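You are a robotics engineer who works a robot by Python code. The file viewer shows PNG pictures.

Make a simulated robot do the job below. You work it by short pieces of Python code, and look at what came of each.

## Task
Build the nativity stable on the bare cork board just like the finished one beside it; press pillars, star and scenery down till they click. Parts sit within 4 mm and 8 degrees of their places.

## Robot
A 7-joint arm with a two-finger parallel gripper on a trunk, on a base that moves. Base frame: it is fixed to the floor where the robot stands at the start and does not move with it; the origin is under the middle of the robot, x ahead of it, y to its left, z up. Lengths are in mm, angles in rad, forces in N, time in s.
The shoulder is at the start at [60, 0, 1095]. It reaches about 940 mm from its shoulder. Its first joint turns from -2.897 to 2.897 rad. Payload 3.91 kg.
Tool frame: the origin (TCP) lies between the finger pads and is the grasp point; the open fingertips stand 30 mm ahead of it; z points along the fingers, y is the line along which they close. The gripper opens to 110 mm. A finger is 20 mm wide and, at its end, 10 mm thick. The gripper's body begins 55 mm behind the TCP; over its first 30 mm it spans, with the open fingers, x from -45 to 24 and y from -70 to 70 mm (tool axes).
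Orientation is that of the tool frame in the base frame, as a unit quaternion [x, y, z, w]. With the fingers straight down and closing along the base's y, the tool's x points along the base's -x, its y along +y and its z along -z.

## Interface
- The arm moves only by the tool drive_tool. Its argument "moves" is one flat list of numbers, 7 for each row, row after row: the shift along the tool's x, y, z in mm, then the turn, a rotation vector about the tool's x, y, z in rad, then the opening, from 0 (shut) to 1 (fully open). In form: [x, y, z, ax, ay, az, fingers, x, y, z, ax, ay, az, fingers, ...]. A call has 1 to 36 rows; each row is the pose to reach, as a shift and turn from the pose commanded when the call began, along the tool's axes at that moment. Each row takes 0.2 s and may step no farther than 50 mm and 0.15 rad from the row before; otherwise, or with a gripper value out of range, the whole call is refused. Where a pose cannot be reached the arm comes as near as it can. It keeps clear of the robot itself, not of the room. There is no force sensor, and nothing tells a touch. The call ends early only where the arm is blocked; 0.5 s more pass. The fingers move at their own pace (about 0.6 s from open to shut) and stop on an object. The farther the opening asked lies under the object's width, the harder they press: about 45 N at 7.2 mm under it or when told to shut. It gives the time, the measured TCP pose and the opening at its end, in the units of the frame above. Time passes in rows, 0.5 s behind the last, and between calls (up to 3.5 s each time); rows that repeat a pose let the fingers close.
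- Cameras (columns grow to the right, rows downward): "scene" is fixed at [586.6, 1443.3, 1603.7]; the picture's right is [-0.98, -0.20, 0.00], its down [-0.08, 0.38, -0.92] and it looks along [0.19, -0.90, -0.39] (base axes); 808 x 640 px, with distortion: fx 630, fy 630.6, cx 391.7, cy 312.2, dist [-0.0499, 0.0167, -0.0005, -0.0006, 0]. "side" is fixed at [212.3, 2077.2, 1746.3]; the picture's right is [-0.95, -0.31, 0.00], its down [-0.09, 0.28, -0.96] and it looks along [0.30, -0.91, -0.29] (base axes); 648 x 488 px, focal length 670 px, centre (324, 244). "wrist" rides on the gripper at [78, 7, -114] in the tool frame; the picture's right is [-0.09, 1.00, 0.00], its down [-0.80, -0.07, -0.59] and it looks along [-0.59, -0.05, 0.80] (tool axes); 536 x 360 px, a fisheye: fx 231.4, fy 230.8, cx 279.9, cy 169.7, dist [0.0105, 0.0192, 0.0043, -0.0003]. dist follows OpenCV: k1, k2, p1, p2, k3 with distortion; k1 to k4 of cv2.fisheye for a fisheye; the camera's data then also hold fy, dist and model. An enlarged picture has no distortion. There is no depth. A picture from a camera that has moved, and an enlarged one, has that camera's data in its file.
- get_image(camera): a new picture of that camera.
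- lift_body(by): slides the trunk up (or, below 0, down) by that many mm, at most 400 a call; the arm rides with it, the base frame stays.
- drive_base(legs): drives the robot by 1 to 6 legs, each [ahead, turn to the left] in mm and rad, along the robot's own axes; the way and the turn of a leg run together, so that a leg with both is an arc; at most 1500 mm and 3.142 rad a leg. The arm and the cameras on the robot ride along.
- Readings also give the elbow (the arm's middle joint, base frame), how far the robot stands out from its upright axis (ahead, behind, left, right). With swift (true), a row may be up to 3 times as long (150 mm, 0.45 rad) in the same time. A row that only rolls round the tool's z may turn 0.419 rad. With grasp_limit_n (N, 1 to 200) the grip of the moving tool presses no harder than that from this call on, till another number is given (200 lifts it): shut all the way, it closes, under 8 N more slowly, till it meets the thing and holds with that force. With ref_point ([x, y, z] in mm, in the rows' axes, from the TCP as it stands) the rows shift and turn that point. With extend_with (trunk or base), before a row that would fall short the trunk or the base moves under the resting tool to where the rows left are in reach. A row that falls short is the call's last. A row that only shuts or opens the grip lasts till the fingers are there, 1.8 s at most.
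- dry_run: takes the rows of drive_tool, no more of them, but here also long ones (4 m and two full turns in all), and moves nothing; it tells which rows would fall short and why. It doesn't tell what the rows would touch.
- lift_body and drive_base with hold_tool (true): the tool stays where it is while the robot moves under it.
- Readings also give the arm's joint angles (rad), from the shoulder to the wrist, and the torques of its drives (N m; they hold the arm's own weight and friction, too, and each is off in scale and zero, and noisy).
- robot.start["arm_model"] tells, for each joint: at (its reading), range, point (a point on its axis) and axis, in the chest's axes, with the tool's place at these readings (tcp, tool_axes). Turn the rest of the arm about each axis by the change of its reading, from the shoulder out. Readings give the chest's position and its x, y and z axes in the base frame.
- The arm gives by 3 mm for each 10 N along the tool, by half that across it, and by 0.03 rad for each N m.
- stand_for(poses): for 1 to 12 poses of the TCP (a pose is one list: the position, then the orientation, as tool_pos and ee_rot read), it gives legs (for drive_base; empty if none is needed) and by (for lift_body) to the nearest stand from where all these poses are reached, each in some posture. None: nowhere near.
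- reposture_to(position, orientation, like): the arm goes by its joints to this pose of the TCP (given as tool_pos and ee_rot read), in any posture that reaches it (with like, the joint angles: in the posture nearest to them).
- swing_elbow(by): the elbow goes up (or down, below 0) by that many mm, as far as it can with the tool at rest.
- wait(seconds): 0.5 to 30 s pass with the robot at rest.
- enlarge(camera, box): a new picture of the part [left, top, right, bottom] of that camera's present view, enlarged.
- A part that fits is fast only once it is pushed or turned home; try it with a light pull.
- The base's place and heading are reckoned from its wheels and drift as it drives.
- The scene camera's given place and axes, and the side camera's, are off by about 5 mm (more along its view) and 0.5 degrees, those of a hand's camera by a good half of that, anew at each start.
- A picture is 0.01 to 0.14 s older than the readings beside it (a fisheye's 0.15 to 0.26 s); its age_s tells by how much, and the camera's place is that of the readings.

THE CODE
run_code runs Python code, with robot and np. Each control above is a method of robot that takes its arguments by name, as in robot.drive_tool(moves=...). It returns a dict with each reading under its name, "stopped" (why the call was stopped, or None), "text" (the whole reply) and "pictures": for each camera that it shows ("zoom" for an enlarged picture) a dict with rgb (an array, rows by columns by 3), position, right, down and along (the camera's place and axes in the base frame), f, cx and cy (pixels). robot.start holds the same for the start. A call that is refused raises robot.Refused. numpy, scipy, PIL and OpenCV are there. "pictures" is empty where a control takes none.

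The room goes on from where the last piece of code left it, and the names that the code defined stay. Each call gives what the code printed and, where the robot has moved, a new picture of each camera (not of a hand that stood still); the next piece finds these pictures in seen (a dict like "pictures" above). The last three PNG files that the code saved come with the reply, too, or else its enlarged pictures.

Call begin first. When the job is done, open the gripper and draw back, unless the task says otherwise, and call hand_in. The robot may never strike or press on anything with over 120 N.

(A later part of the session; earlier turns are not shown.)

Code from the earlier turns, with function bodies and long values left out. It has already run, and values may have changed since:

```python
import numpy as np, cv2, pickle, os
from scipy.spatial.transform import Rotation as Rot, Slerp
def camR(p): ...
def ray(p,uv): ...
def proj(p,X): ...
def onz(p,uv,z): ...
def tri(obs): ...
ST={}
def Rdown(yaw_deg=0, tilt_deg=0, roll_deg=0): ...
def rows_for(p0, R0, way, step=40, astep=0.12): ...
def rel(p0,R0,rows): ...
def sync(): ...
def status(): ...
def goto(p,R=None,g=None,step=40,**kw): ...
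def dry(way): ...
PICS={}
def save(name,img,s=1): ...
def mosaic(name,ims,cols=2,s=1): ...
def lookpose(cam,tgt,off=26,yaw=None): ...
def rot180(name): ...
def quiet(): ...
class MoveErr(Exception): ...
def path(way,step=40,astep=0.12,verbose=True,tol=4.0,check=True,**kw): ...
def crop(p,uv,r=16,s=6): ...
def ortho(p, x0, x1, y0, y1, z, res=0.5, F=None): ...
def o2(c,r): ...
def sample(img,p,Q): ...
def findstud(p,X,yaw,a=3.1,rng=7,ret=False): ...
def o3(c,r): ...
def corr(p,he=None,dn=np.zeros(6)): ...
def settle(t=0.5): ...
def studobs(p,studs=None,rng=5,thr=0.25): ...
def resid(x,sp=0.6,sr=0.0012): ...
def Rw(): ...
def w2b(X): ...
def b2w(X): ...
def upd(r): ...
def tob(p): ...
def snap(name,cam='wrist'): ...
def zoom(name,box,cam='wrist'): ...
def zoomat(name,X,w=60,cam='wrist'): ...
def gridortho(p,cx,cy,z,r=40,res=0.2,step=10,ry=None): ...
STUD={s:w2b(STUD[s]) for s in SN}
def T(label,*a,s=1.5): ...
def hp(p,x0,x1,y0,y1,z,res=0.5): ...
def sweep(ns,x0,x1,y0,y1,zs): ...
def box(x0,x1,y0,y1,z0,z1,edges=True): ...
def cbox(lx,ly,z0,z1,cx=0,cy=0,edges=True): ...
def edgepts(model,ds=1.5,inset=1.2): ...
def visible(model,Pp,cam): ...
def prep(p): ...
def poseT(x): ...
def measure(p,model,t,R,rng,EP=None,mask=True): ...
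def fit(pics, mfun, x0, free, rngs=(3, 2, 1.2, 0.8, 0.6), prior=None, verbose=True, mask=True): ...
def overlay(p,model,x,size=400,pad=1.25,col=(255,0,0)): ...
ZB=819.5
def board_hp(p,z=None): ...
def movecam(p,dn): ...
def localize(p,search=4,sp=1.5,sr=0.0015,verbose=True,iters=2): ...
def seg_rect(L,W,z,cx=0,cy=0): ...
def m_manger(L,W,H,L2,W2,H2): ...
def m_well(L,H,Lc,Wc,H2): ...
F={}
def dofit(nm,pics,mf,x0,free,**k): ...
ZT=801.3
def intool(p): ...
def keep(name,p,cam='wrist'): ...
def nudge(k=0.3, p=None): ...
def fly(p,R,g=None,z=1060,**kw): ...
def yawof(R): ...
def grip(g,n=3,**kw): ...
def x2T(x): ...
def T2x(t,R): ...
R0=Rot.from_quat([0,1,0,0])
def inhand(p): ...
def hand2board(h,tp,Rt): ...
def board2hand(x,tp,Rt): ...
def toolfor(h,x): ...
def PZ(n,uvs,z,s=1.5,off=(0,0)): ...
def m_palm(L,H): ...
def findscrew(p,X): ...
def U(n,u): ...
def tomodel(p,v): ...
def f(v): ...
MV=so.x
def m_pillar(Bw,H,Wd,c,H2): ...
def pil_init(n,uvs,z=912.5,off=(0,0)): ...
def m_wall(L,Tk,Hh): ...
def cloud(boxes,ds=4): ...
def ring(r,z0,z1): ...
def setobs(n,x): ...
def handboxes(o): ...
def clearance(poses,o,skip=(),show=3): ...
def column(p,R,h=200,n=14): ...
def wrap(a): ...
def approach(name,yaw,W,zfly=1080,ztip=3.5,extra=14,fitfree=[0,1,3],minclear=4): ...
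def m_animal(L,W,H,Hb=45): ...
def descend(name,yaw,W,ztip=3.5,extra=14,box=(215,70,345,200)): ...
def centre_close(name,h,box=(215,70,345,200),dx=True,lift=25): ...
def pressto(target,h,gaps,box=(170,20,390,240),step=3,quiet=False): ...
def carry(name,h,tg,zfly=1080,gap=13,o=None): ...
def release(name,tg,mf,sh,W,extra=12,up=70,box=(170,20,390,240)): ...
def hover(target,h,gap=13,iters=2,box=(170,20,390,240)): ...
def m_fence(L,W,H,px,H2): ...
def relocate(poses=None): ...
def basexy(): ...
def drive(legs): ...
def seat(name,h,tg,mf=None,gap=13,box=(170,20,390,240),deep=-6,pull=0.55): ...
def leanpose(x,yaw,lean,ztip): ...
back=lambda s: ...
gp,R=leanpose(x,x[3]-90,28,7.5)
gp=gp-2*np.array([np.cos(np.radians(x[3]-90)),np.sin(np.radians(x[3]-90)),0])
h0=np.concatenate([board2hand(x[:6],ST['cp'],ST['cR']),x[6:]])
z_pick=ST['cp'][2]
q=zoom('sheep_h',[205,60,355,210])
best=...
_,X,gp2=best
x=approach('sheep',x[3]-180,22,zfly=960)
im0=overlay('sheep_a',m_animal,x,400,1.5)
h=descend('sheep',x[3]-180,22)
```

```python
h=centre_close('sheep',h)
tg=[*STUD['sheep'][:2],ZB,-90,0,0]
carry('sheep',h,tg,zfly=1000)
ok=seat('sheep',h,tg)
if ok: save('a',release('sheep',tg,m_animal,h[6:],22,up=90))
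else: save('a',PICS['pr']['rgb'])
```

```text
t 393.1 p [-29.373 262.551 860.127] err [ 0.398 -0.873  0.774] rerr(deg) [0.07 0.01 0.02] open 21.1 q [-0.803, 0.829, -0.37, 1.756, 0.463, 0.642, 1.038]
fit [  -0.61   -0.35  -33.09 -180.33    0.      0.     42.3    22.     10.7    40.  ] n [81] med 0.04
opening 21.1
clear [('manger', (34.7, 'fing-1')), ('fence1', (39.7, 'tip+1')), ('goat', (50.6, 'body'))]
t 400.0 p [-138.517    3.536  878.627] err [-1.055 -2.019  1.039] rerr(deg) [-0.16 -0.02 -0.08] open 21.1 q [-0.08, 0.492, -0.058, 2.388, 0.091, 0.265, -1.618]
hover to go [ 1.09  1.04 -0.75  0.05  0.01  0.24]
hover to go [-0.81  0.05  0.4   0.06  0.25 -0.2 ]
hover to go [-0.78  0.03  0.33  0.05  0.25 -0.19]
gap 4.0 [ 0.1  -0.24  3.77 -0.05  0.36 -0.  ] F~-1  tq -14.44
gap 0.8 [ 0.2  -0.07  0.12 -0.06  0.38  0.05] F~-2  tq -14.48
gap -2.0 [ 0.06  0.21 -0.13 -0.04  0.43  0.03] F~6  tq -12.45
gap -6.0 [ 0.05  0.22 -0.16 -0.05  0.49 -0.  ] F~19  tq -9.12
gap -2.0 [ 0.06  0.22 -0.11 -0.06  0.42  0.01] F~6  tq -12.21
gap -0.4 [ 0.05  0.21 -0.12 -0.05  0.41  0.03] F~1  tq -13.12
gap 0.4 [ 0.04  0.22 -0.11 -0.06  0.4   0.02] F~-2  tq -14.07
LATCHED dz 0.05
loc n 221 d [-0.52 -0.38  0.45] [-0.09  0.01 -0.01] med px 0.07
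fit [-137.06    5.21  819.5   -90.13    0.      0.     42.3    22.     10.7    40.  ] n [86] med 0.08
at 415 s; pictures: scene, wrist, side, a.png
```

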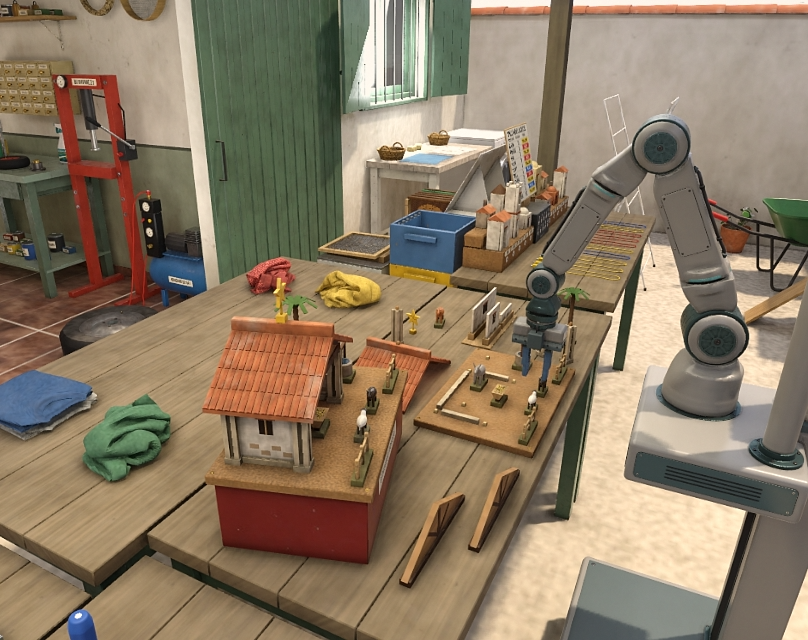

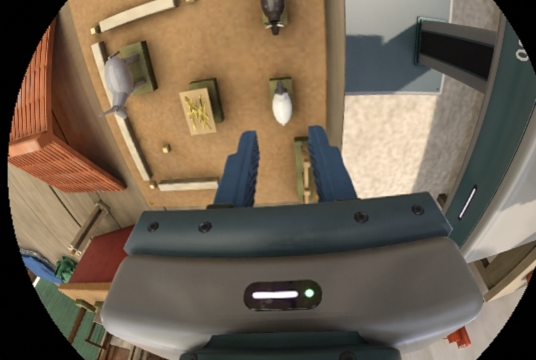

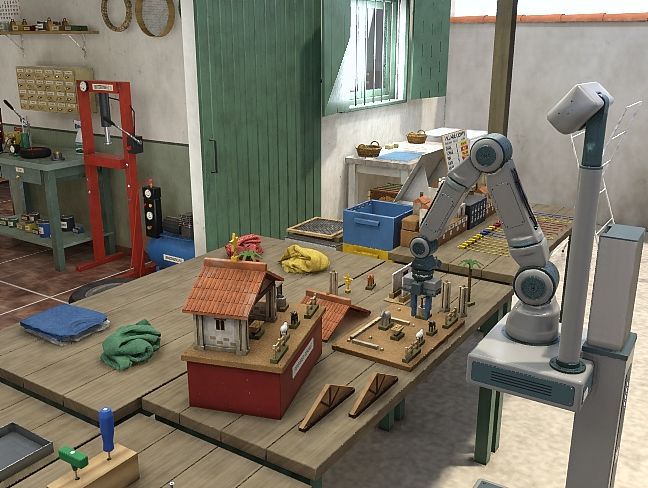

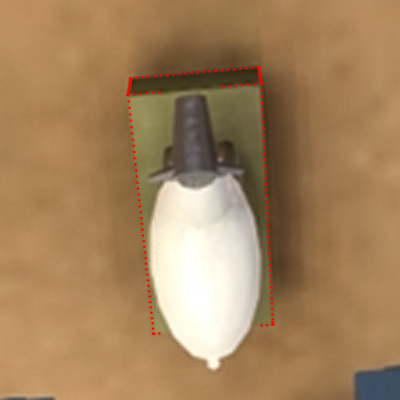

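```python
fly([-60,-40,1100],Rdown(0),z=1080)
q=zoom('ch',[130,0,430,200]);q=snap('ch')
drive([[138,0]])
relocate([([40,-60,1100],Rdown(0)),([60,20,1080],Rdown(0)),([30,-120,1090],Rdown(0))])
print(basexy(),ST['r']['stands out'])
x=F['ox'][1];F['ox']=(m_animal,np.array([x[0],x[1],ZT,x[3],0,0,60,28,10.7,52]))
fly([180,-380,1040],Rdown(0),z=1040);settle();q=zoom('ox_t',[205,20,355,170])
x=fit([q],m_animal,F['ox'][1],[0,1,3,6,7]);F['ox']=(m_animal,x)
save('a',overlay(q,m_animal,x,400,1.5))
```

```text
t 418.6 p [ -58.995  -39.313 1099.327] err [ 1.005  0.687 -0.673] rerr(deg) [ 0.2   0.26 -0.06] open 34.1 q [-0.141, 0.187, -0.257, 1.958, 0.061, 1.007, -0.126]
base (array([-398.565,  -10.449]), np.float64(1.1328637168235358)) tool [  79.447  -36.832 1097.427]
loc n 410 d [-1.05 -0.13 -0.48] [-0.08 -0.02  0.  ] med px 0.06
loc n 287 d [-0.1  -0.16  0.18] [ 0.01 -0.01  0.01] med px 0.06
loc n 374 d [ 0.12 -0.4   0.84] [-0.03 -0.03  0.  ] med px 0.05
frame shift [-0.348 -0.233  0.18 ] 0.006039053676972452
(array([-398.911,  -10.724]), np.float64(1.1389027705005088)) [481.0, 252.0, 258.0, 258.0]
t 427.2 p [ 179.114 -380.769 1041.007] err [-0.886 -0.769  1.007] rerr(deg) [ 0.02 -0.11  0.06] open 34.1 q [0.471, 0.817, -0.321, 1.133, 0.248, 1.229, -0.764]
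fit [ 258.03 -394.22  801.3   103.71    0.      0.     60.26   12.12   10.7    52.  ] n [130] med 0.13
at 428 s; pictures: scene, wrist, side, a.png
```

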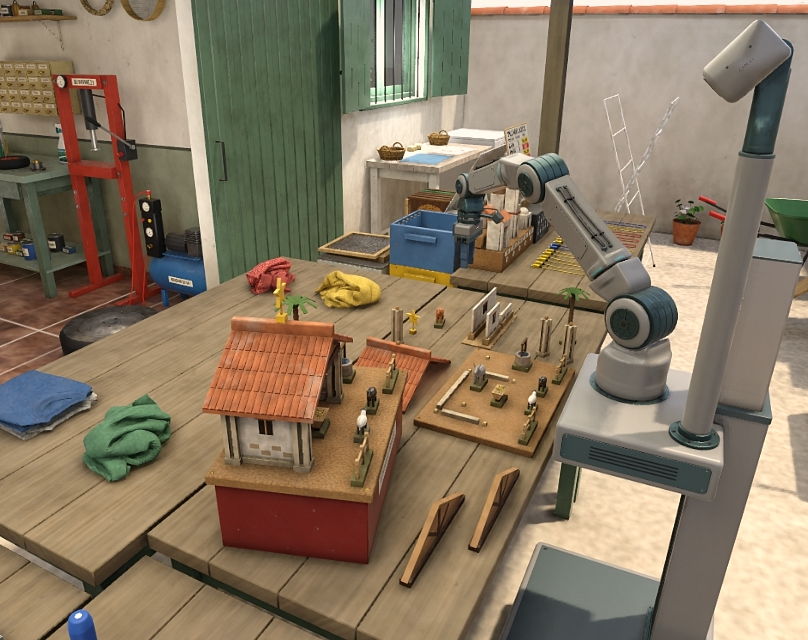

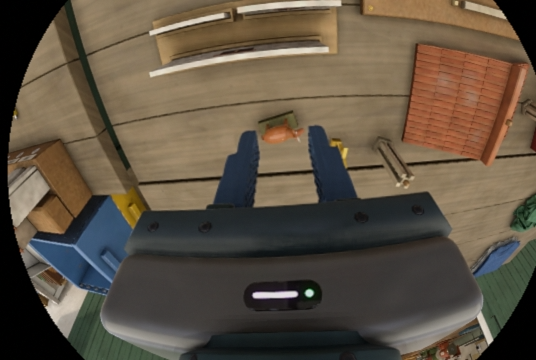

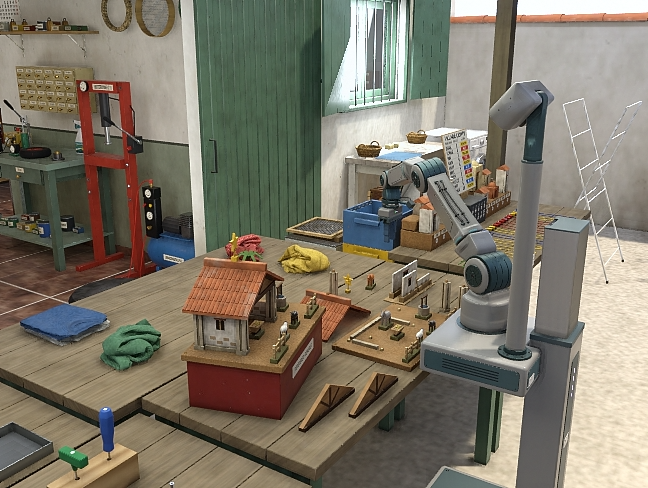

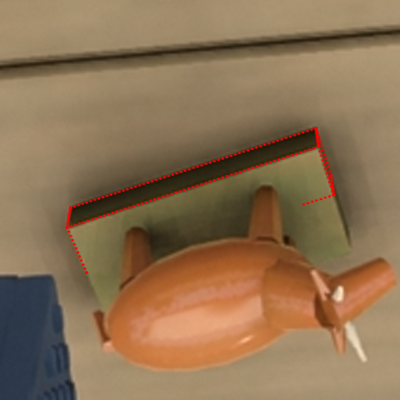

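```python
x=fit([q],m_animal,[266,-393,ZT,103.7,0,0,60.2,30,10.7,52],[0,1,3]);F['ox']=(m_animal,x);setobs('ox',x)
x=approach('ox',x[3]-180,30,zfly=960,ztip=5,fitfree=[0,1,3,7])
im0=overlay('ox_a',m_animal,x,400,1.5)
assert 26<x[7]<34
h=descend('ox',x[3]-180,x[7],ztip=5)
h2=fit([inhand(PICS['ox_g'])],m_animal,h,[0,1,3,7])
mosaic('a',[im0,overlay(inhand(PICS['ox_g']),m_animal,h2,400,1.5)])
```

```text
fit [ 266.71 -392.1   801.3   103.71    0.      0.     60.2    30.     10.7    52.  ] n [143] med 0.13
clear [('star', (46.3, 'body')), ('wallB', (49.3, 'body')), ('pil3', (74.0, 'cam'))]
t 430.9 p [ 266.648 -394.203  897.807] err [-0.065 -2.104  1.507] rerr(deg) [ 0.45 -0.13  0.11] open 44.0 q [0.442, 1.299, -0.511, 0.614, 0.517, 1.304, 0.607]
fit [ 265.42 -393.48  801.3   104.03    0.      0.     60.2    30.44   10.7    52.  ] n [112] med 0.06
clear [('star', (47.4, 'body')), ('wallB', (48.0, 'body')), ('rack', (74.3, 'tip-1'))]
t 433.3 p [ 266.345 -392.316  837.007] err [0.921 1.163 0.707] rerr(deg) [ 0.02  0.26 -0.21] open 44.0 q [0.445, 1.389, -0.496, 0.602, 0.518, 1.225, 0.611]
fit [   0.71   -1.69  -35.11 -182.51    0.      0.     60.2    30.44   10.7    52.  ] n [85] med 0.12
fit [   0.63   -2.25  -35.11 -180.07    0.      0.     60.2    27.29   10.7    52.  ] n [106] med 0.06
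at 434 s; pictures: scene, wrist, side, a.png
```

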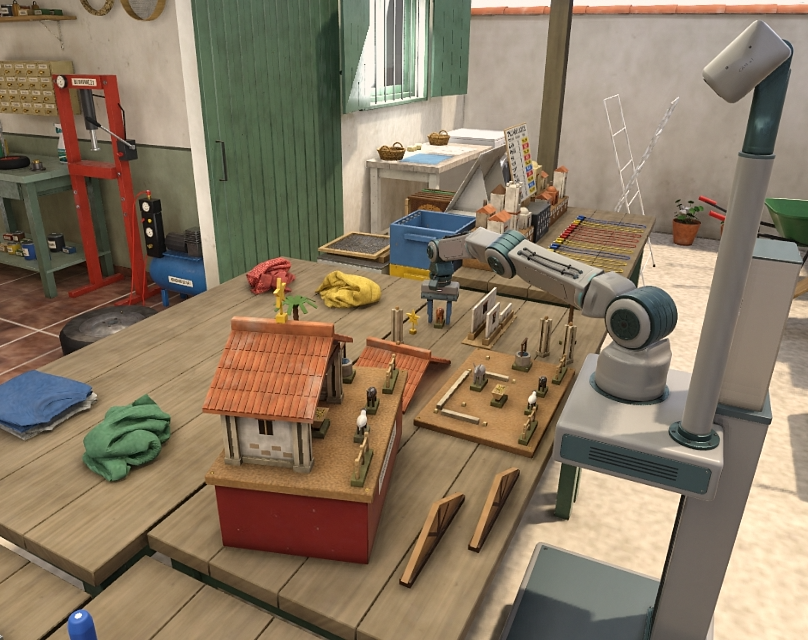

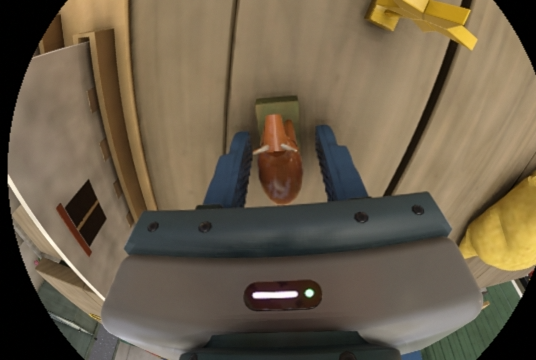

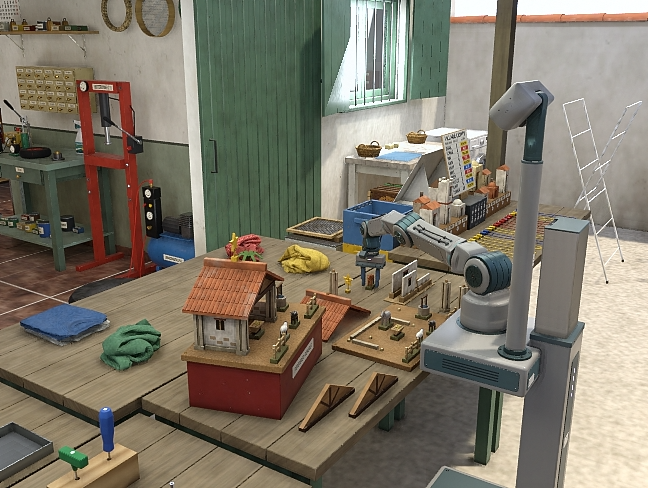

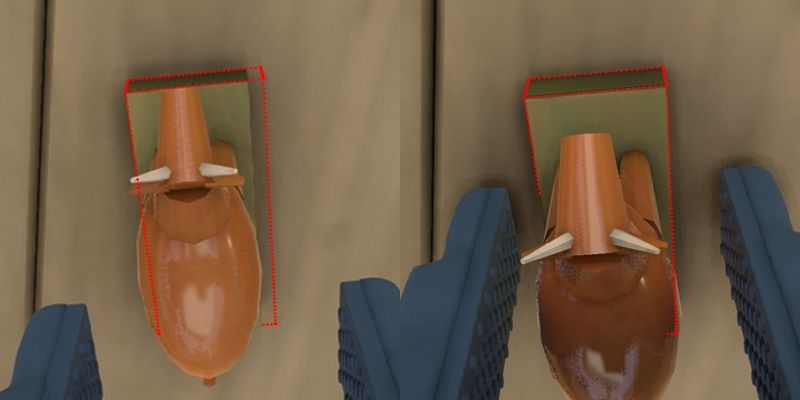

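```python
h=centre_close('ox',h2)
h[2]+=1.5
h=fit([inhand(PICS['ox_h'])],m_animal,h,[0,1,3,7]);im0=overlay(inhand(PICS['ox_h']),m_animal,h,400,1.5)
tg=[*STUD['ox'][:2],ZB,-90,0,0]
path([(ST['cp']+[0,0,90],ST['cR'],0),([200,-330,1000],ST['cR'],0)])
carry('ox',h,tg,zfly=1010)
ok=seat('ox',h,tg)
if ok: mosaic('a',[im0,release('ox',tg,m_animal,h[6:],27,up=90)])
else: save('a',PICS['pr']['rgb'])
```

```text
t 437.0 p [ 263.019 -393.422  860.507] err [-0.753  0.664 -0.909] rerr(deg) [ 0.01  0.15 -0.03] open 26.0 q [0.443, 1.342, -0.496, 0.632, 0.51, 1.244, 0.604]
fit [  -0.04   -0.18  -34.66 -179.67    0.      0.     60.2    27.29   10.7    52.  ] n [100] med 0.05
opening 26.0
fit [  -0.58   -0.11  -33.16 -179.64    0.      0.     60.2    26.94   10.7    52.  ] n [95] med 0.05
t 439.1 p [ 201.126 -329.969  997.807] err [ 1.126  0.031 -2.193] rerr(deg) [-0.1  -0.04 -0.03] open 26.0 q [0.236, 0.876, -0.581, 1.243, 0.476, 1.157, 0.508]
clear [('sills', (11.5, 'tip-1')), ('manger', (29.0, 'fing+1')), ('donkey', (45.7, 'body'))]
t 446.1 p [ 13.688  53.62  874.507] err [ 0.766 -0.047 -3.152] rerr(deg) [ 0.02 -0.16 -0.3 ] open 26.0 q [-0.112, 0.52, 0.049, 2.334, -0.093, 0.286, -1.3]
hover to go [-0.42  1.45  1.61  0.23 -0.21  0.05]
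hover to go [-0.29 -0.1  -0.52 -0.28  0.23  0.34]
gap 4.0 [-0.05  0.53  4.76  0.26  0.16 -0.13] F~3  tq -14.33
gap 0.8 [-0.19  0.13  1.04  0.29 -0.16  0.09] F~1  tq -14.72
gap -2.0 [-0.22 -0.16  0.6   0.25  0.04 -0.02] F~9  tq -13.24
gap -6.0 [-0.23 -0.16  0.61  0.25  0.04 -0.04] F~22  tq -9.77
gap -2.0 [-0.22 -0.16  0.59  0.24  0.04 -0.03] F~9  tq -12.98
gap 0.3 [-0.23 -0.15  0.59  0.23  0.02 -0.03] F~1  tq -14.81
gap 1.1 [-0.23 -0.14  0.57  0.24  0.01 -0.01] F~-2  tq -15.77
LATCHED dz -0.04
loc n 164 d [-0.12  0.09  0.04] [-0.08 -0.11  0.02] med px 0.08
fit [ 12.99  53.23 819.5  -90.14   0.     0.    60.2   26.94  10.7   52.  ] n [111] med 0.11
at 460 s; pictures: scene, wrist, side, a.png
```

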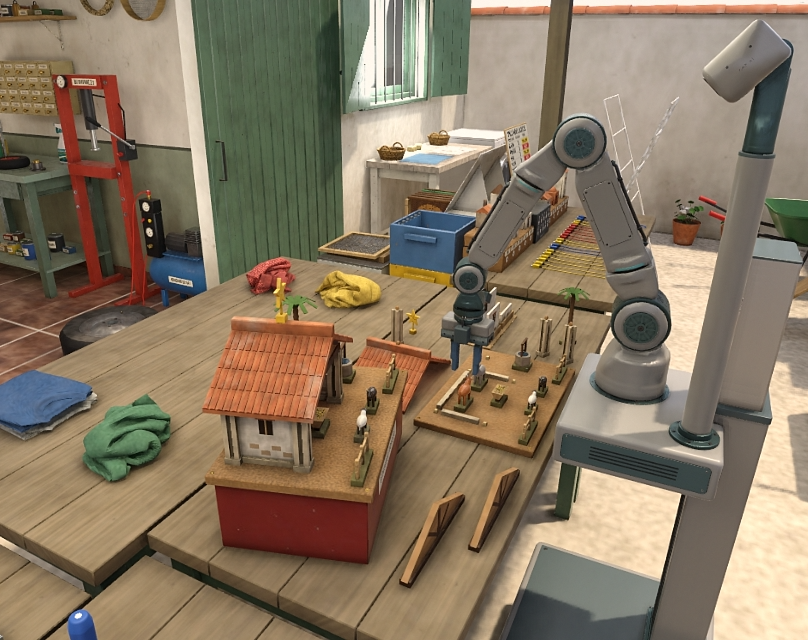

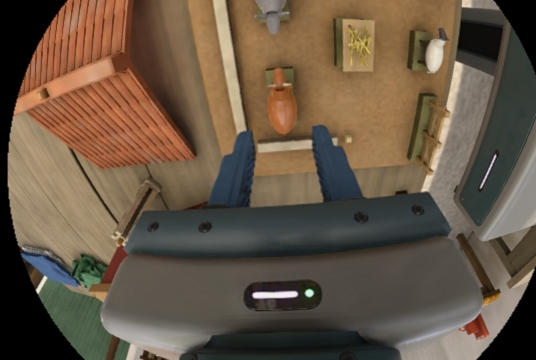

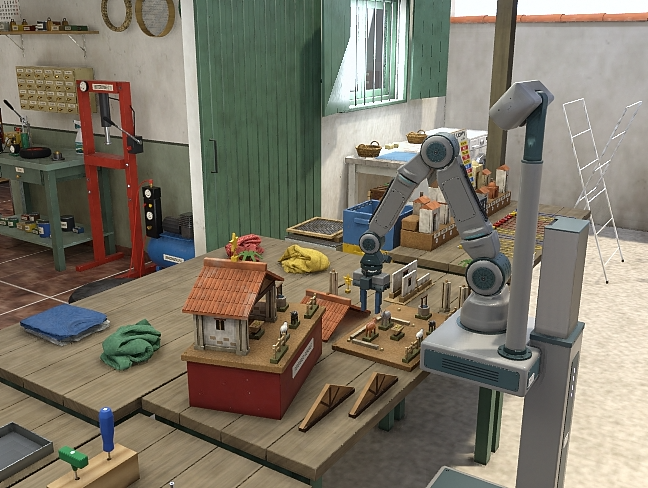

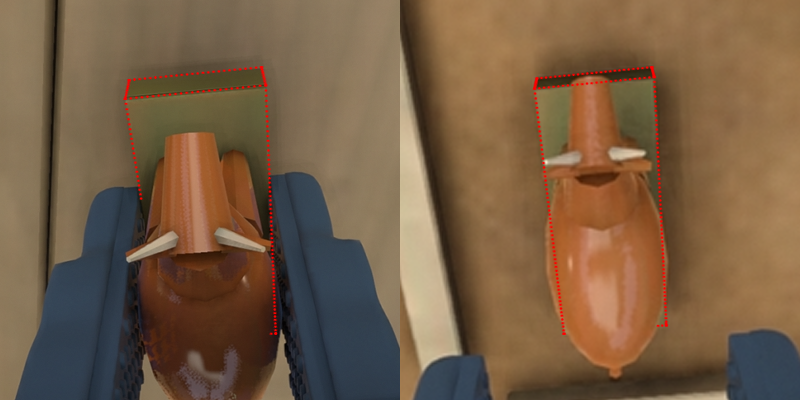

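```python
def m_pillar(Bw,H,Wd,c,H2): 
    o=Wd/2-c/2
    return [cbox(Bw,Bw,0,H)]+[cbox(c,c,H,H2,a*o,b*o) for a in(1,-1) for b in(1,-1)]+[cbox(14,14,H,H2+0.1,edges=False),cbox(7,7,H2,H2+7,edges=False)]
SP=[28.1,11.5,24,8.0,110]
for nm in('pil1','pil2','pil3','pil4'):
    x=F[nm][1];F[nm]=(m_pillar,np.array([*x[:6],*SP]))
    for k in range(-2,2):
        print(nm,round(x[3]+90*k),end=' ');clearance(column([x[0],x[1],ZT+102],Rdown(x[3]+90*k)),40,skip=[nm],show=2)
x=approach('pil3',F['pil3'][1][3],24,zfly=1020,ztip=72,extra=18)
im0=overlay('pil3_a',m_pillar,x,500,1.3)
x2=fit(['pil3_a'],m_pillar,x,[0,1,2,3,9])
h=descend('pil3',x[3],24,ztip=72,extra=16,box=(205,50,355,200))
h2=fit([inhand(PICS['pil3_g'])],m_pillar,h,[0,1,2,3])
mosaic('a',[im0,overlay(inhand(PICS['pil3_g']),m_pillar,h2,500,1.3)])
```

```text
pil1 -207 clear [('palm', (0.0, 'body')), ('pil2', (42.7, 'body'))]
pil1 -117 clear [('pil2', (19.1, 'fing-1')), ('palm', (19.6, 'body'))]
pil1 -27 clear [('palm', (0.0, 'body')), ('pil2', (44.0, 'fing-1'))]
pil1 63 clear [('pil2', (19.1, 'fing+1')), ('palm', (21.0, 'cam'))]
pil2 -214 clear [('palm', (5.1, 'body')), ('pil1', (40.3, 'fing-1'))]
pil2 -124 clear [('palm', (0.0, 'body')), ('pil1', (19.6, 'fing+1'))]
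pil2 -34 clear [('palm', (0.0, 'body')), ('pil1', (40.3, 'fing+1'))]
pil2 56 clear [('palm', (5.2, 'body')), ('pil1', (19.6, 'fing-1'))]
pil3 -198 clear [('star', (54.0, 'tip+1')), ('roof', (57.2, 'tip-1'))]
pil3 -108 clear [('roof', (64.4, 'tip-1')), ('star', (69.4, 'tip+1'))]
pil3 -18 clear [('star', (54.0, 'tip-1')), ('roof', (57.2, 'tip+1'))]
pil3 72 clear [('roof', (64.4, 'tip+1')), ('star', (69.4, 'tip-1'))]
pil4 -149 clear [('model', (0.0, 'body')), ('roof', (60.7, 'tip+1'))]
pil4 -59 clear [('model', (0.0, 'cam')), ('roof', (64.2, 'tip-1'))]
pil4 31 clear [('model', (0.0, 'body')), ('roof', (60.7, 'tip-1'))]
pil4 121 clear [('model', (0.0, 'body')), ('roof', (64.2, 'tip+1'))]
clear [('star', (53.0, 'tip-1')), ('roof', (56.6, 'tip+1')), ('wallB', (154.4, 'body'))]
t 464.5 p [ 319.657 -209.69   961.207] err [-1.079 -3.111 -2.093] rerr(deg) [ 0.46  0.22 -0.28] open 42.1 q [0.182, 1.068, -0.328, 0.873, 0.311, 1.246, -0.105]
fit [ 320.68 -207.3   801.3   -18.28    0.      0.     28.1    11.5    24.      8.    110.  ] n [382] med 0.11
fit [ 320.81 -207.31  800.86  -18.65    0.      0.     28.1    11.5    24.      8.47  110.  ] n [396] med 0.06
clear [('star', (53.2, 'tip-1')), ('roof', (57.7, 'tip+1')), ('wallB', (154.1, 'body'))]
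t 466.7 p [ 320.724 -207.123  901.807] err [ 0.041  0.182 -1.493] rerr(deg) [-0.   -0.11  0.04] open 40.3 q [0.18, 1.134, -0.312, 0.909, 0.312, 1.136, -0.117]
fit [  -0.82    0.53 -101.56   -0.35    0.      0.     28.1    11.5    24.      8.    110.  ] n [406] med 0.1
fit [  -0.98    0.55 -101.16   -0.39    0.      0.     28.1    11.5    24.      8.    110.  ] n [402] med 0.08
at 467 s; pictures: scene, wrist, side, a.png
```

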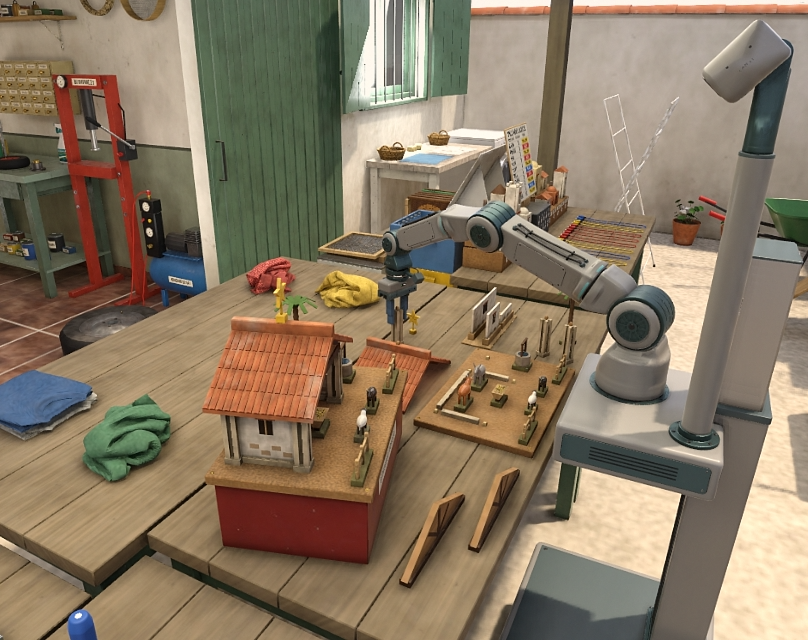

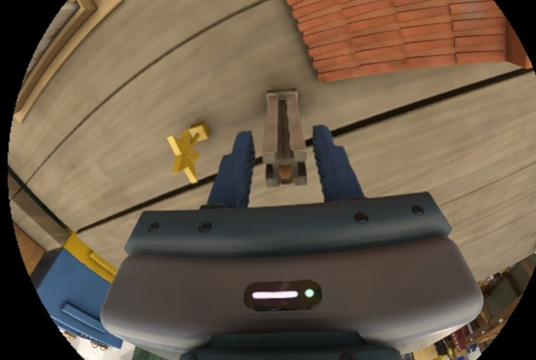

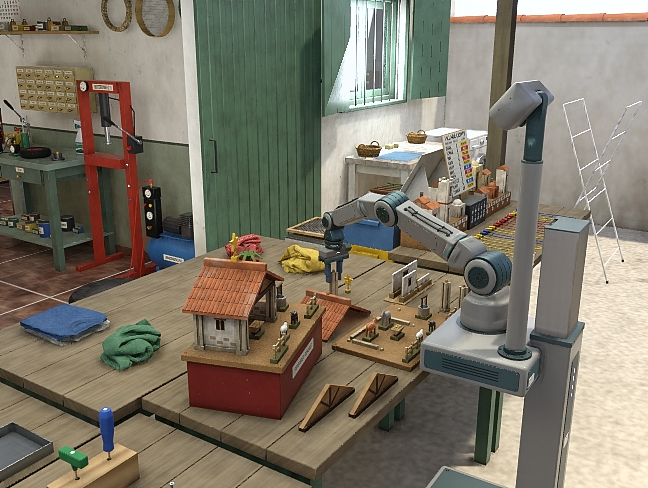

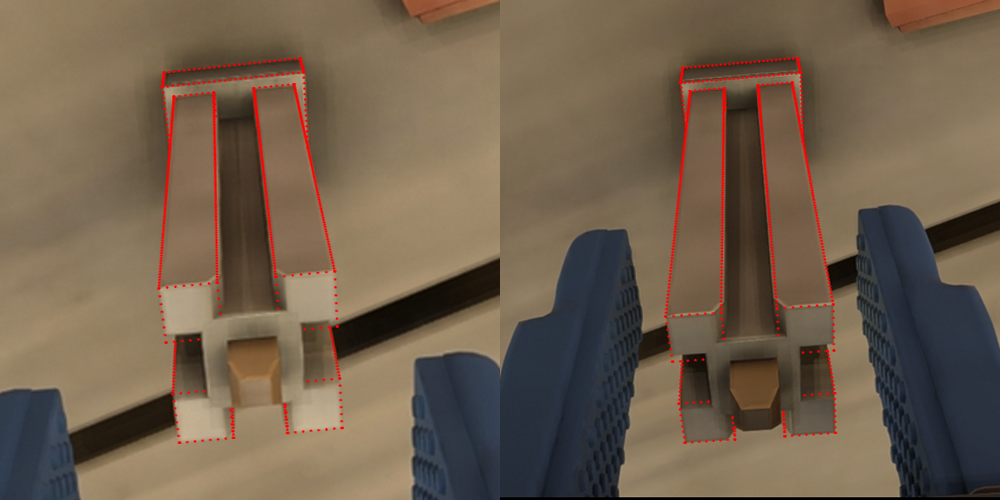

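```python
SP=[28.1,11.5,24,8.5,110];h2[6:]=SP
def grab_pillar(name,h):
    h=centre_close(name,h,box=(205,50,355,200),lift=20)
    q=inhand(PICS[name+'_h'])
    h1=fit([q],m_pillar,h,[0,1,2,3]);h2=fit([q],m_pillar,h1,[0,1,2,3,4,5],prior={4:0.15,5:0.15})
    return h2,overlay(q,m_pillar,h2,450,1.3)
def seat_pillar(name,h,tg,bias,box=(170,10,390,230),deep=-7):
    h6=h[:6];tb=np.array(tg,float);tb[:2]+=bias
    hover(tb,h6,gap=16,iters=4,box=box)
    o=pressto(tb,h6,[12,8.5],box)
    if o[1][2]>10.3: raise MoveErr('caught on the sill')
    tb[:2]-=np.array(bias)*0.7
    o=pressto(tb,h6,[4],box)
    if o[0][2]>5.8: raise MoveErr('caught on the stud')
    o=pressto(tg,h6,[0.8,-2,deep,-2],box);zs=o[-1][2]
    o2=pressto(tg,h6,[zs-0.3,zs+0.55],box)
    dz=o2[-1][2]-o[2][2];ok=abs(dz)<0.12 and abs(zs)<1.2
    pressto(tg,h6,[zs-1.0],box,quiet=True)
    print('LATCHED' if ok else 'NOT SURE','dz %.2f'%dz);return ok
h,im0=grab_pillar('pil3',h2)
path([(ST['cp']+[-15,5,80],ST['cR'],0),([250,-185,1060],ST['cR'],0)])
tg=[*STUD['pBR'][:2],ZB,0,0,0]
carry('pil3',h,tg,zfly=1060,gap=16)
ok=seat_pillar('pil3',h,tg,[0.6,-0.6])
zoomat('sc',[60,-110,850],w=45,cam='scene')
mosaic('a',[im0,cv2.resize(PICS['pr']['rgb'],(450,450)),cv2.resize(PICS['sc']['rgb'],(568,450))],cols=3)
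```

```text
t 470.1 p [ 319.947 -205.779  923.307] err [-0.122  0.228  0.451] rerr(deg) [-0.   -0.07 -0.09] open 23.3 q [0.176, 1.105, -0.316, 0.911, 0.309, 1.162, -0.105]
fit [   0.     -0.   -101.55    0.      0.      0.     28.1    11.5    24.      8.5   110.  ] n [366] med 0.14
opening 23.3
fit [  -0.09   -0.28 -100.95   -0.23    0.      0.     28.1    11.5    24.      8.5   110.  ] n [383] med 0.08
fit [  -0.12   -0.17 -100.7    -0.43    0.12   -0.12   28.1    11.5    24.      8.5   110.  ] n [368] med 0.05
t 472.2 p [ 249.717 -185.08  1060.907] err [-0.283 -0.08   0.907] rerr(deg) [-0.   -0.07  0.02] open 23.3 q [0.086, 0.735, -0.387, 1.241, 0.276, 1.215, -0.136]
clear [('donkey', (24.8, 'tip+1')), ('sills', (59.1, 'tip+1')), ('roof', (68.0, 'tip+1'))]
t 474.4 p [  60.742 -109.038  947.907] err [ 0.346  0.768 -0.296] rerr(deg) [-0.01 -0.03 -0.01] open 23.3 q [0.019, 0.438, -0.288, 2.14, 0.211, 0.593, -0.449]
hover to go [ 1.6   0.57 -0.57  0.06  0.11  0.02]
hover to go [-0.71 -0.51  0.37  0.04  0.12  0.  ]
hover to go [ 0.13 -0.05  0.6   0.05  0.12 -0.  ]
gap 12.0 [-0.03  0.11 12.36 -0.06 -0.12  0.02] F~1  tq -15.04
gap 8.5 [ 0.15  0.19  8.49 -0.05 -0.11  0.01] F~-0  tq -14.92
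gap 4.0 [-0.55  0.34  4.46 -0.05 -0.14  0.03] F~2  tq -14.95
gap 0.8 [-0.24  0.04  0.7  -0.03 -0.17 -0.07] F~-0  tq -15.21
gap -2.0 [-0.24  0.04  0.71 -0.03 -0.16 -0.09] F~9  tq -13.18
gap -7.0 [-0.24  0.05  0.69 -0.03 -0.16 -0.08] F~26  tq -8.55
gap -2.0 [-0.23  0.05  0.69 -0.04 -0.16 -0.07] F~9  tq -12.35
gap 0.4 [-0.23  0.05  0.7  -0.04 -0.16 -0.06] F~1  tq -14.65
gap 1.2 [-0.24  0.04  0.72 -0.03 -0.14 -0.07] F~-2  tq -15.38
LATCHED dz 0.03
at 488 s; pictures: scene, wrist, side, a.png
```

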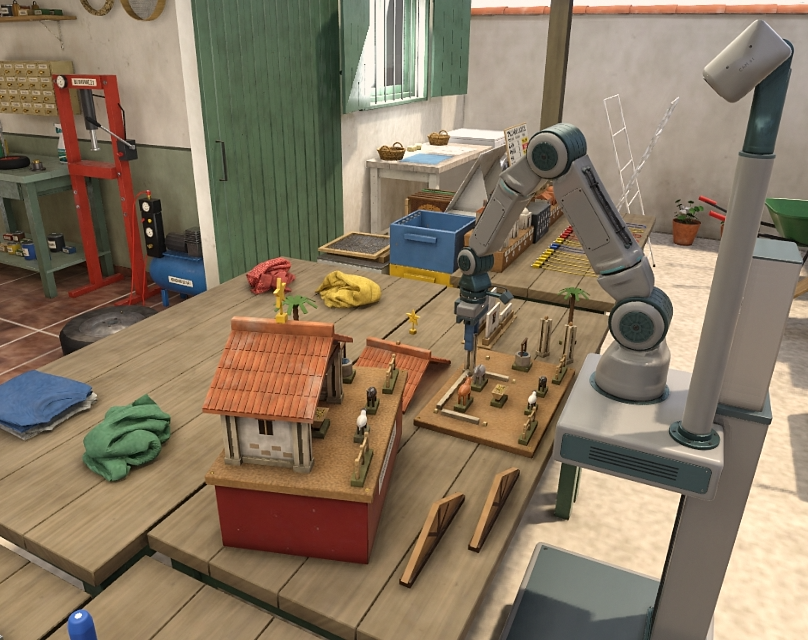

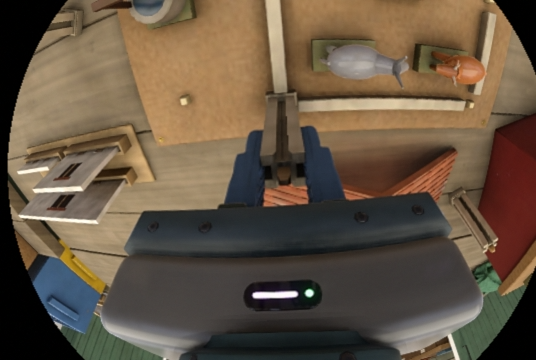

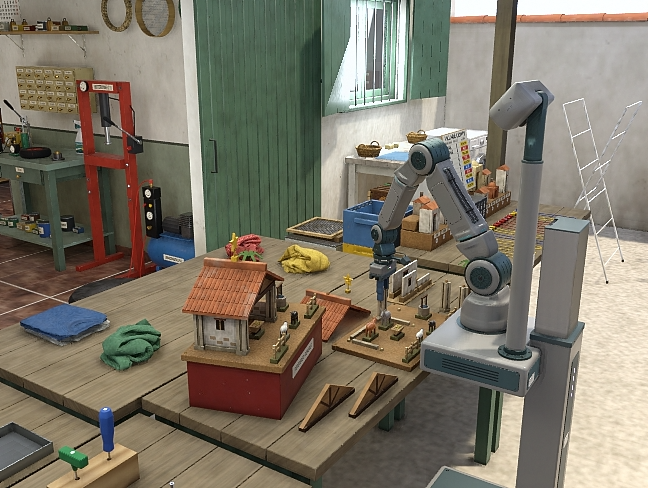

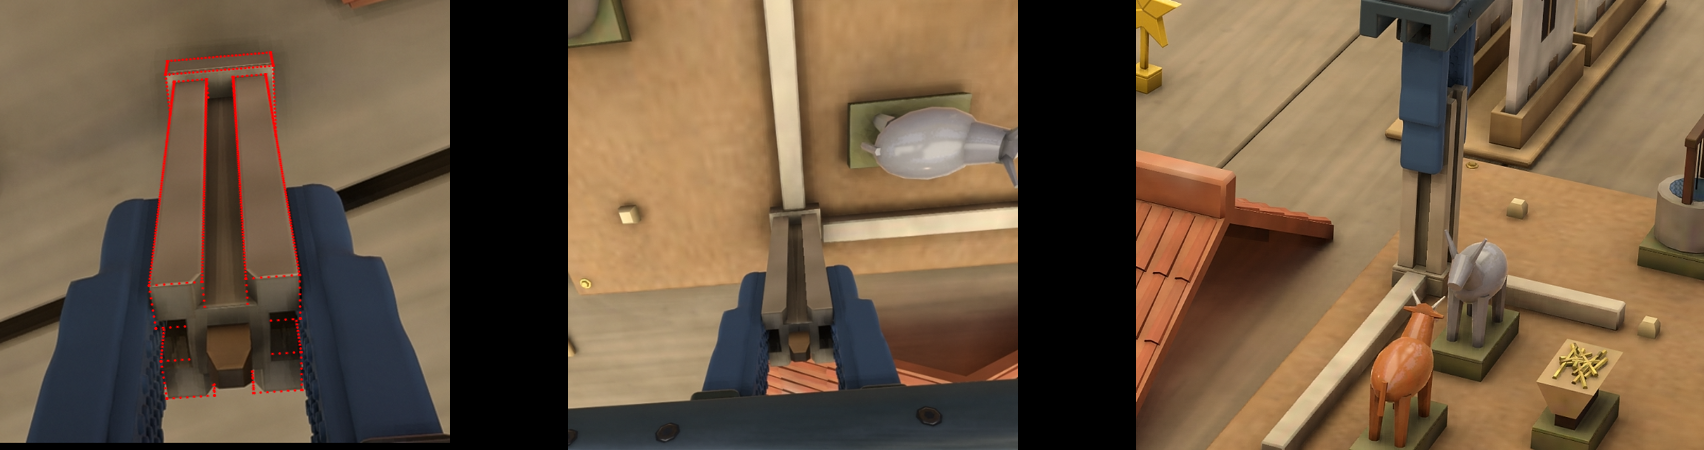

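```python
o=pressto(tg,h[:6],[-11,-4,0.5,1.2,1.7,0],box=(170,10,390,230))
zoomat('sc',[60,-110,825],w=25,cam='scene');zoomat('sc2',Rot.from_euler('z',MV[3],degrees=True).apply([-60,110,825])+MV[:3],w=25,cam='scene')
mosaic('a',['sc','sc2'])
```

```text
gap -11.0 [-0.24  0.06  0.69 -0.03 -0.16 -0.08] F~39  tq -4.83
gap -4.0 [-0.23  0.06  0.71 -0.03 -0.15 -0.07] F~16  tq -11.42
gap 0.5 [-0.23  0.06  0.71 -0.03 -0.13 -0.07] F~1  tq -15.12
gap 1.2 [ 0.01  0.34  1.47 -0.05 -0.25  0.24] F~1  tq -15.97
gap 1.7 [ 0.02  0.35  2.31 -0.05 -0.19  0.12] F~2  tq -15.25
gap 0.0 [ 0.01  0.35  0.75 -0.05 -0.2   0.06] F~3  tq -15.03
at 495 s; pictures: scene, wrist, side, a.png
```

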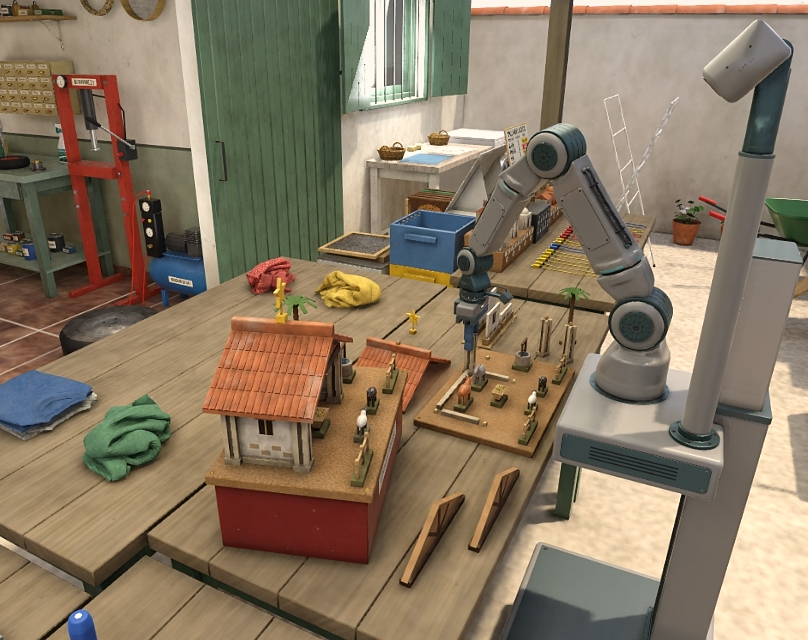

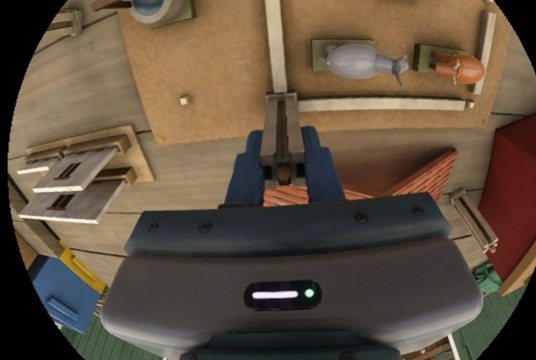

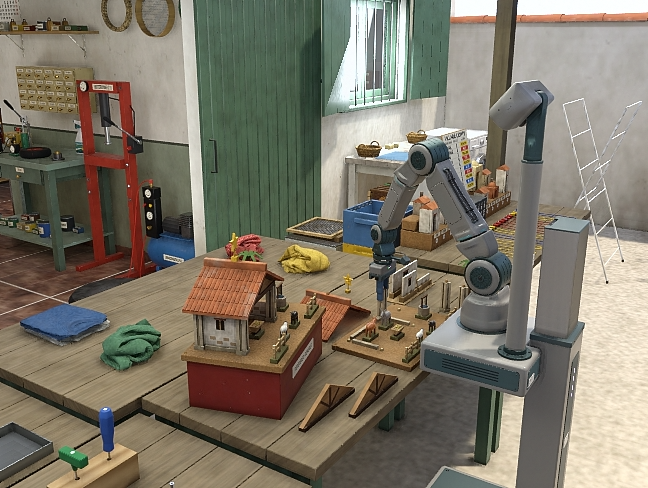

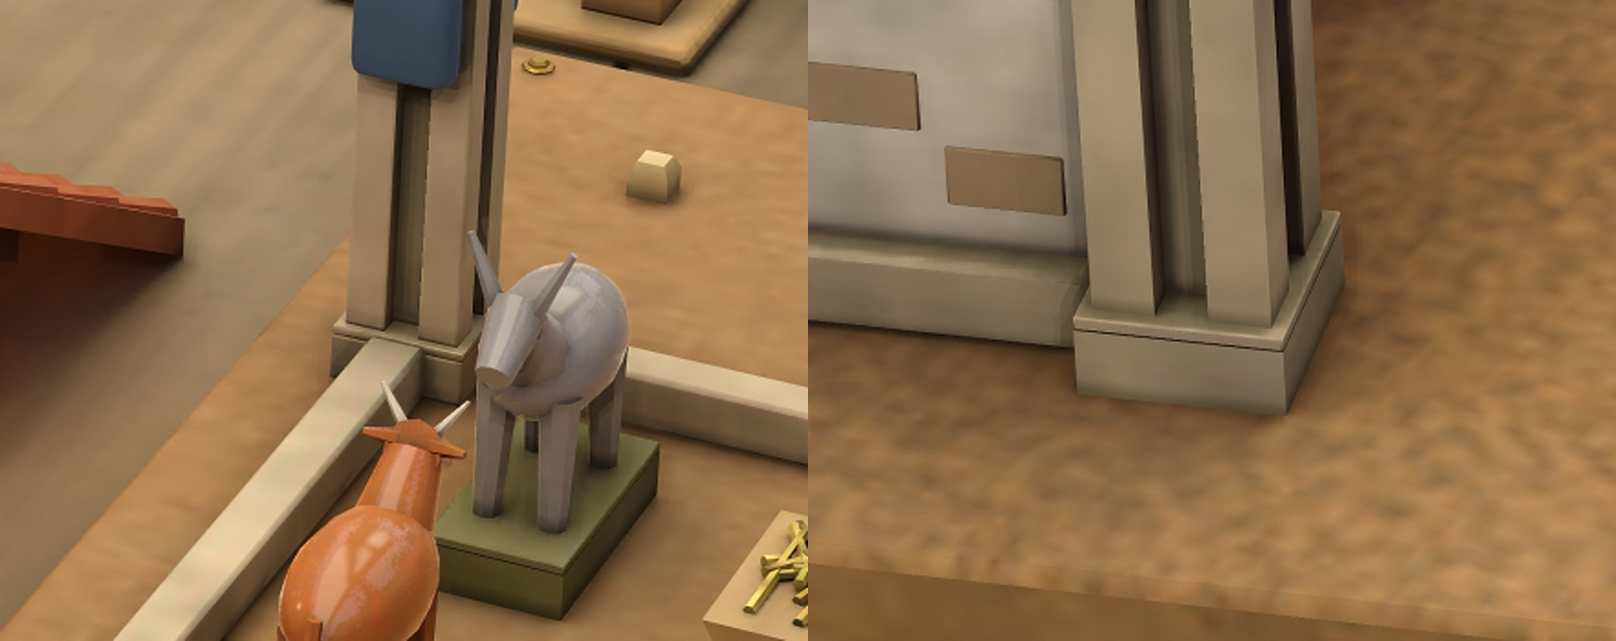

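```python
B=(170,10,390,230)
o=pressto(tg,h[:6],[-2,-7,-2,0.2,1.0],box=B)
print('lift 4')
o=pressto(tg,h[:6],[4.5,3,2.3,1.8,1.3,0.8,0.3,-2,-7,-2,0.2],box=B)
save('a',np.zeros((8,8,3)))
```

```text
gap -2.0 [ 0.02  0.35  0.64 -0.05 -0.17 -0.03] F~9  tq -13.27
gap -7.0 [ 0.03  0.33  0.59 -0.05 -0.09 -0.11] F~25  tq -8.24
gap -2.0 [ 0.04  0.31  0.63 -0.05 -0.08 -0.09] F~9  tq -11.89
gap 0.2 [-0.11  0.09  0.69 -0.03 -0.2   0.02] F~2  tq -14.41
gap 1.0 [ 0.01  0.19  1.56 -0.04 -0.17  0.04] F~2  tq -14.72
lift 4
gap 4.5 [ 0.16  0.31  4.93 -0.03 -0.12 -0.01] F~1  tq -14.54
gap 3.0 [ 0.02  0.27  3.52 -0.04 -0.13  0.05] F~2  tq -15.07
gap 2.3 [ 0.03  0.29  3.27 -0.05 -0.14  0.05] F~3  tq -15.0
gap 1.8 [ 0.02  0.32  1.93 -0.04 -0.15  0.05] F~0  tq -15.05
gap 1.3 [ 0.01  0.34  1.95 -0.05 -0.19  0.04] F~2  tq -15.15
gap 0.8 [ 0.02  0.35  1.7  -0.05 -0.17  0.07] F~3  tq -15.06
gap 0.3 [-0.06  0.37  0.69 -0.04 -0.17  0.04] F~1  tq -14.78
gap -2.0 [-0.03  0.38  0.64 -0.06 -0.14 -0.03] F~9  tq -13.12
gap -7.0 [-0.    0.38  0.6  -0.07 -0.11 -0.11] F~25  tq -8.38
gap -2.0 [ 0.03  0.37  0.64 -0.06 -0.12 -0.07] F~9  tq -12.79
gap 0.2 [ 0.    0.35  0.68 -0.04 -0.16  0.01] F~2  tq -14.54
at 511 s; pictures: scene, wrist, side, a.png
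```

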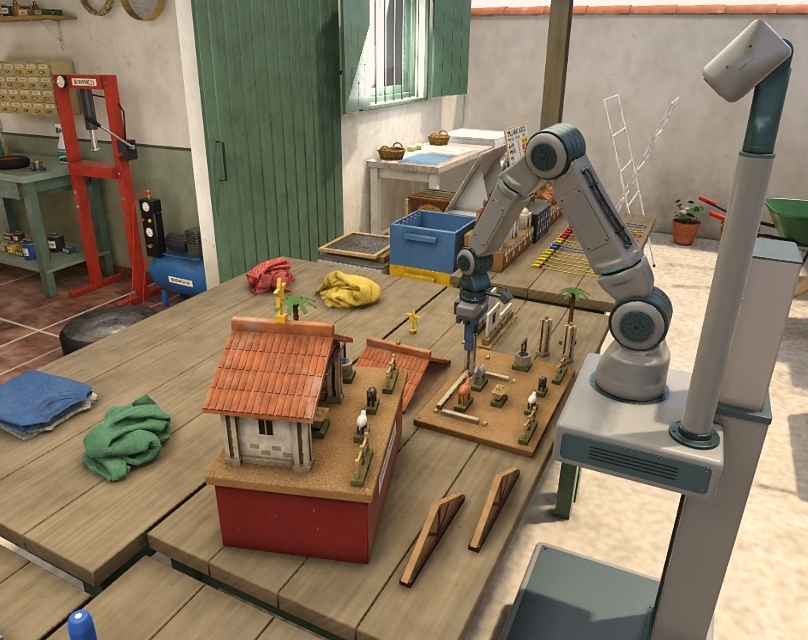

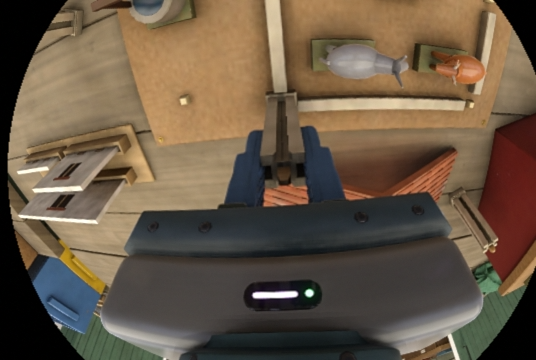

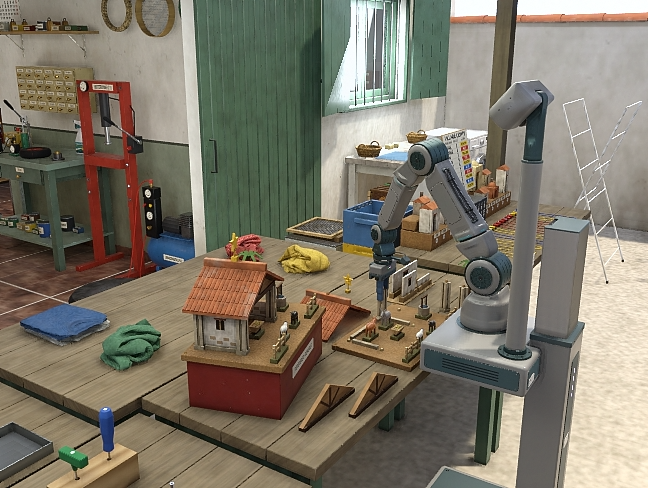

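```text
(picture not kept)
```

```python
def seat_core(tg,h6,box,deep,off):
    o=pressto(tg,h6,[0.8,-2,deep,-2],box);zs=o[-1][2]
    o2=pressto(tg,h6,[zs-off-0.8,zs-off-0.2],box)
    dz=o2[-1][2]-o[2][2];ok=dz<0.05 and abs(zs)<2
    print('LATCHED' if ok else 'NOT SURE','dz %.2f'%dz);return ok
def seat_pillar(name,h,tg,bias,box=(170,10,390,230),deep=-7):
    h6=h[:6];tb=np.array(tg,float);tb[:2]+=bias
    hover(tb,h6,gap=16,iters=4,box=box)
    o=pressto(tb,h6,[12,8.5],box);off=max(0,o[0][2]-12,o[1][2]-8.5)
    if o[1][2]>10.3: raise MoveErr('caught on the sill')
    tb[:2]-=np.array(bias)*0.7
    o=pressto(tb,h6,[4],box)
    if o[0][2]>5.8: raise MoveErr('caught on the stud')
    return seat_core(tg,h6,box,deep,off)
pressto(tg,h[:6],[16],box=B)
h[2]-=0.7;h[0]+=0.24
ok=seat_pillar('pil3',h,tg,[0.6,-0.6])
if ok: save('a',release('pil3',tg,m_pillar,h[6:],24,extra=16,up=60))
else: save('a',PICS['pr']['rgb'])
```

```text
gap 16.0 [ 0.42  0.63 16.   -0.05 -0.1  -0.04] F~-0  tq -14.3
hover to go [ 0.07 -1.23  0.9   0.04  0.11  0.03]
hover to go [ 0.57  0.56 -0.16  0.05  0.12 -0.03]
hover to go [ 0.57  0.46 -0.06  0.05  0.13 -0.01]
hover to go [-0.07 -0.58 -0.73  0.04 -0.34 -0.27]
gap 12.0 [ 0.28 -0.23 11.94  0.22  0.2  -0.1 ] F~-0  tq -14.98
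gap 8.5 [ 0.41 -0.2   8.46  0.22  0.21 -0.11] F~-0  tq -14.82
gap 4.0 [0.05 0.33 3.3  0.23 0.19 0.  ] F~-2  tq -15.1
gap 0.8 [-0.09  0.24  0.    0.24  0.02 -0.06] F~-3  tq -15.62
gap -2.0 [-0.09  0.24  0.02  0.24  0.03 -0.09] F~7  tq -13.4
gap -7.0 [-0.09  0.24 -0.    0.25  0.04 -0.07] F~23  tq -8.72
gap -2.0 [-0.09  0.25  0.    0.24  0.03 -0.08] F~7  tq -13.08
gap -0.8 [-0.07  0.24 -0.02  0.24  0.03 -0.07] F~3  tq -14.34
gap -0.2 [-0.09  0.25  0.01  0.24  0.02 -0.09] F~1  tq -15.04
LATCHED dz 0.01
loc n 177 d [ 0.77  0.51 -0.66] [-0.21 -0.06  0.02] med px 0.08
fit [  60.13 -110.01  819.5     0.71    0.      0.     28.1    11.5    24.      8.5   110.  ] n [422] med 0.11
at 528 s; pictures: scene, wrist, side, a.png
```

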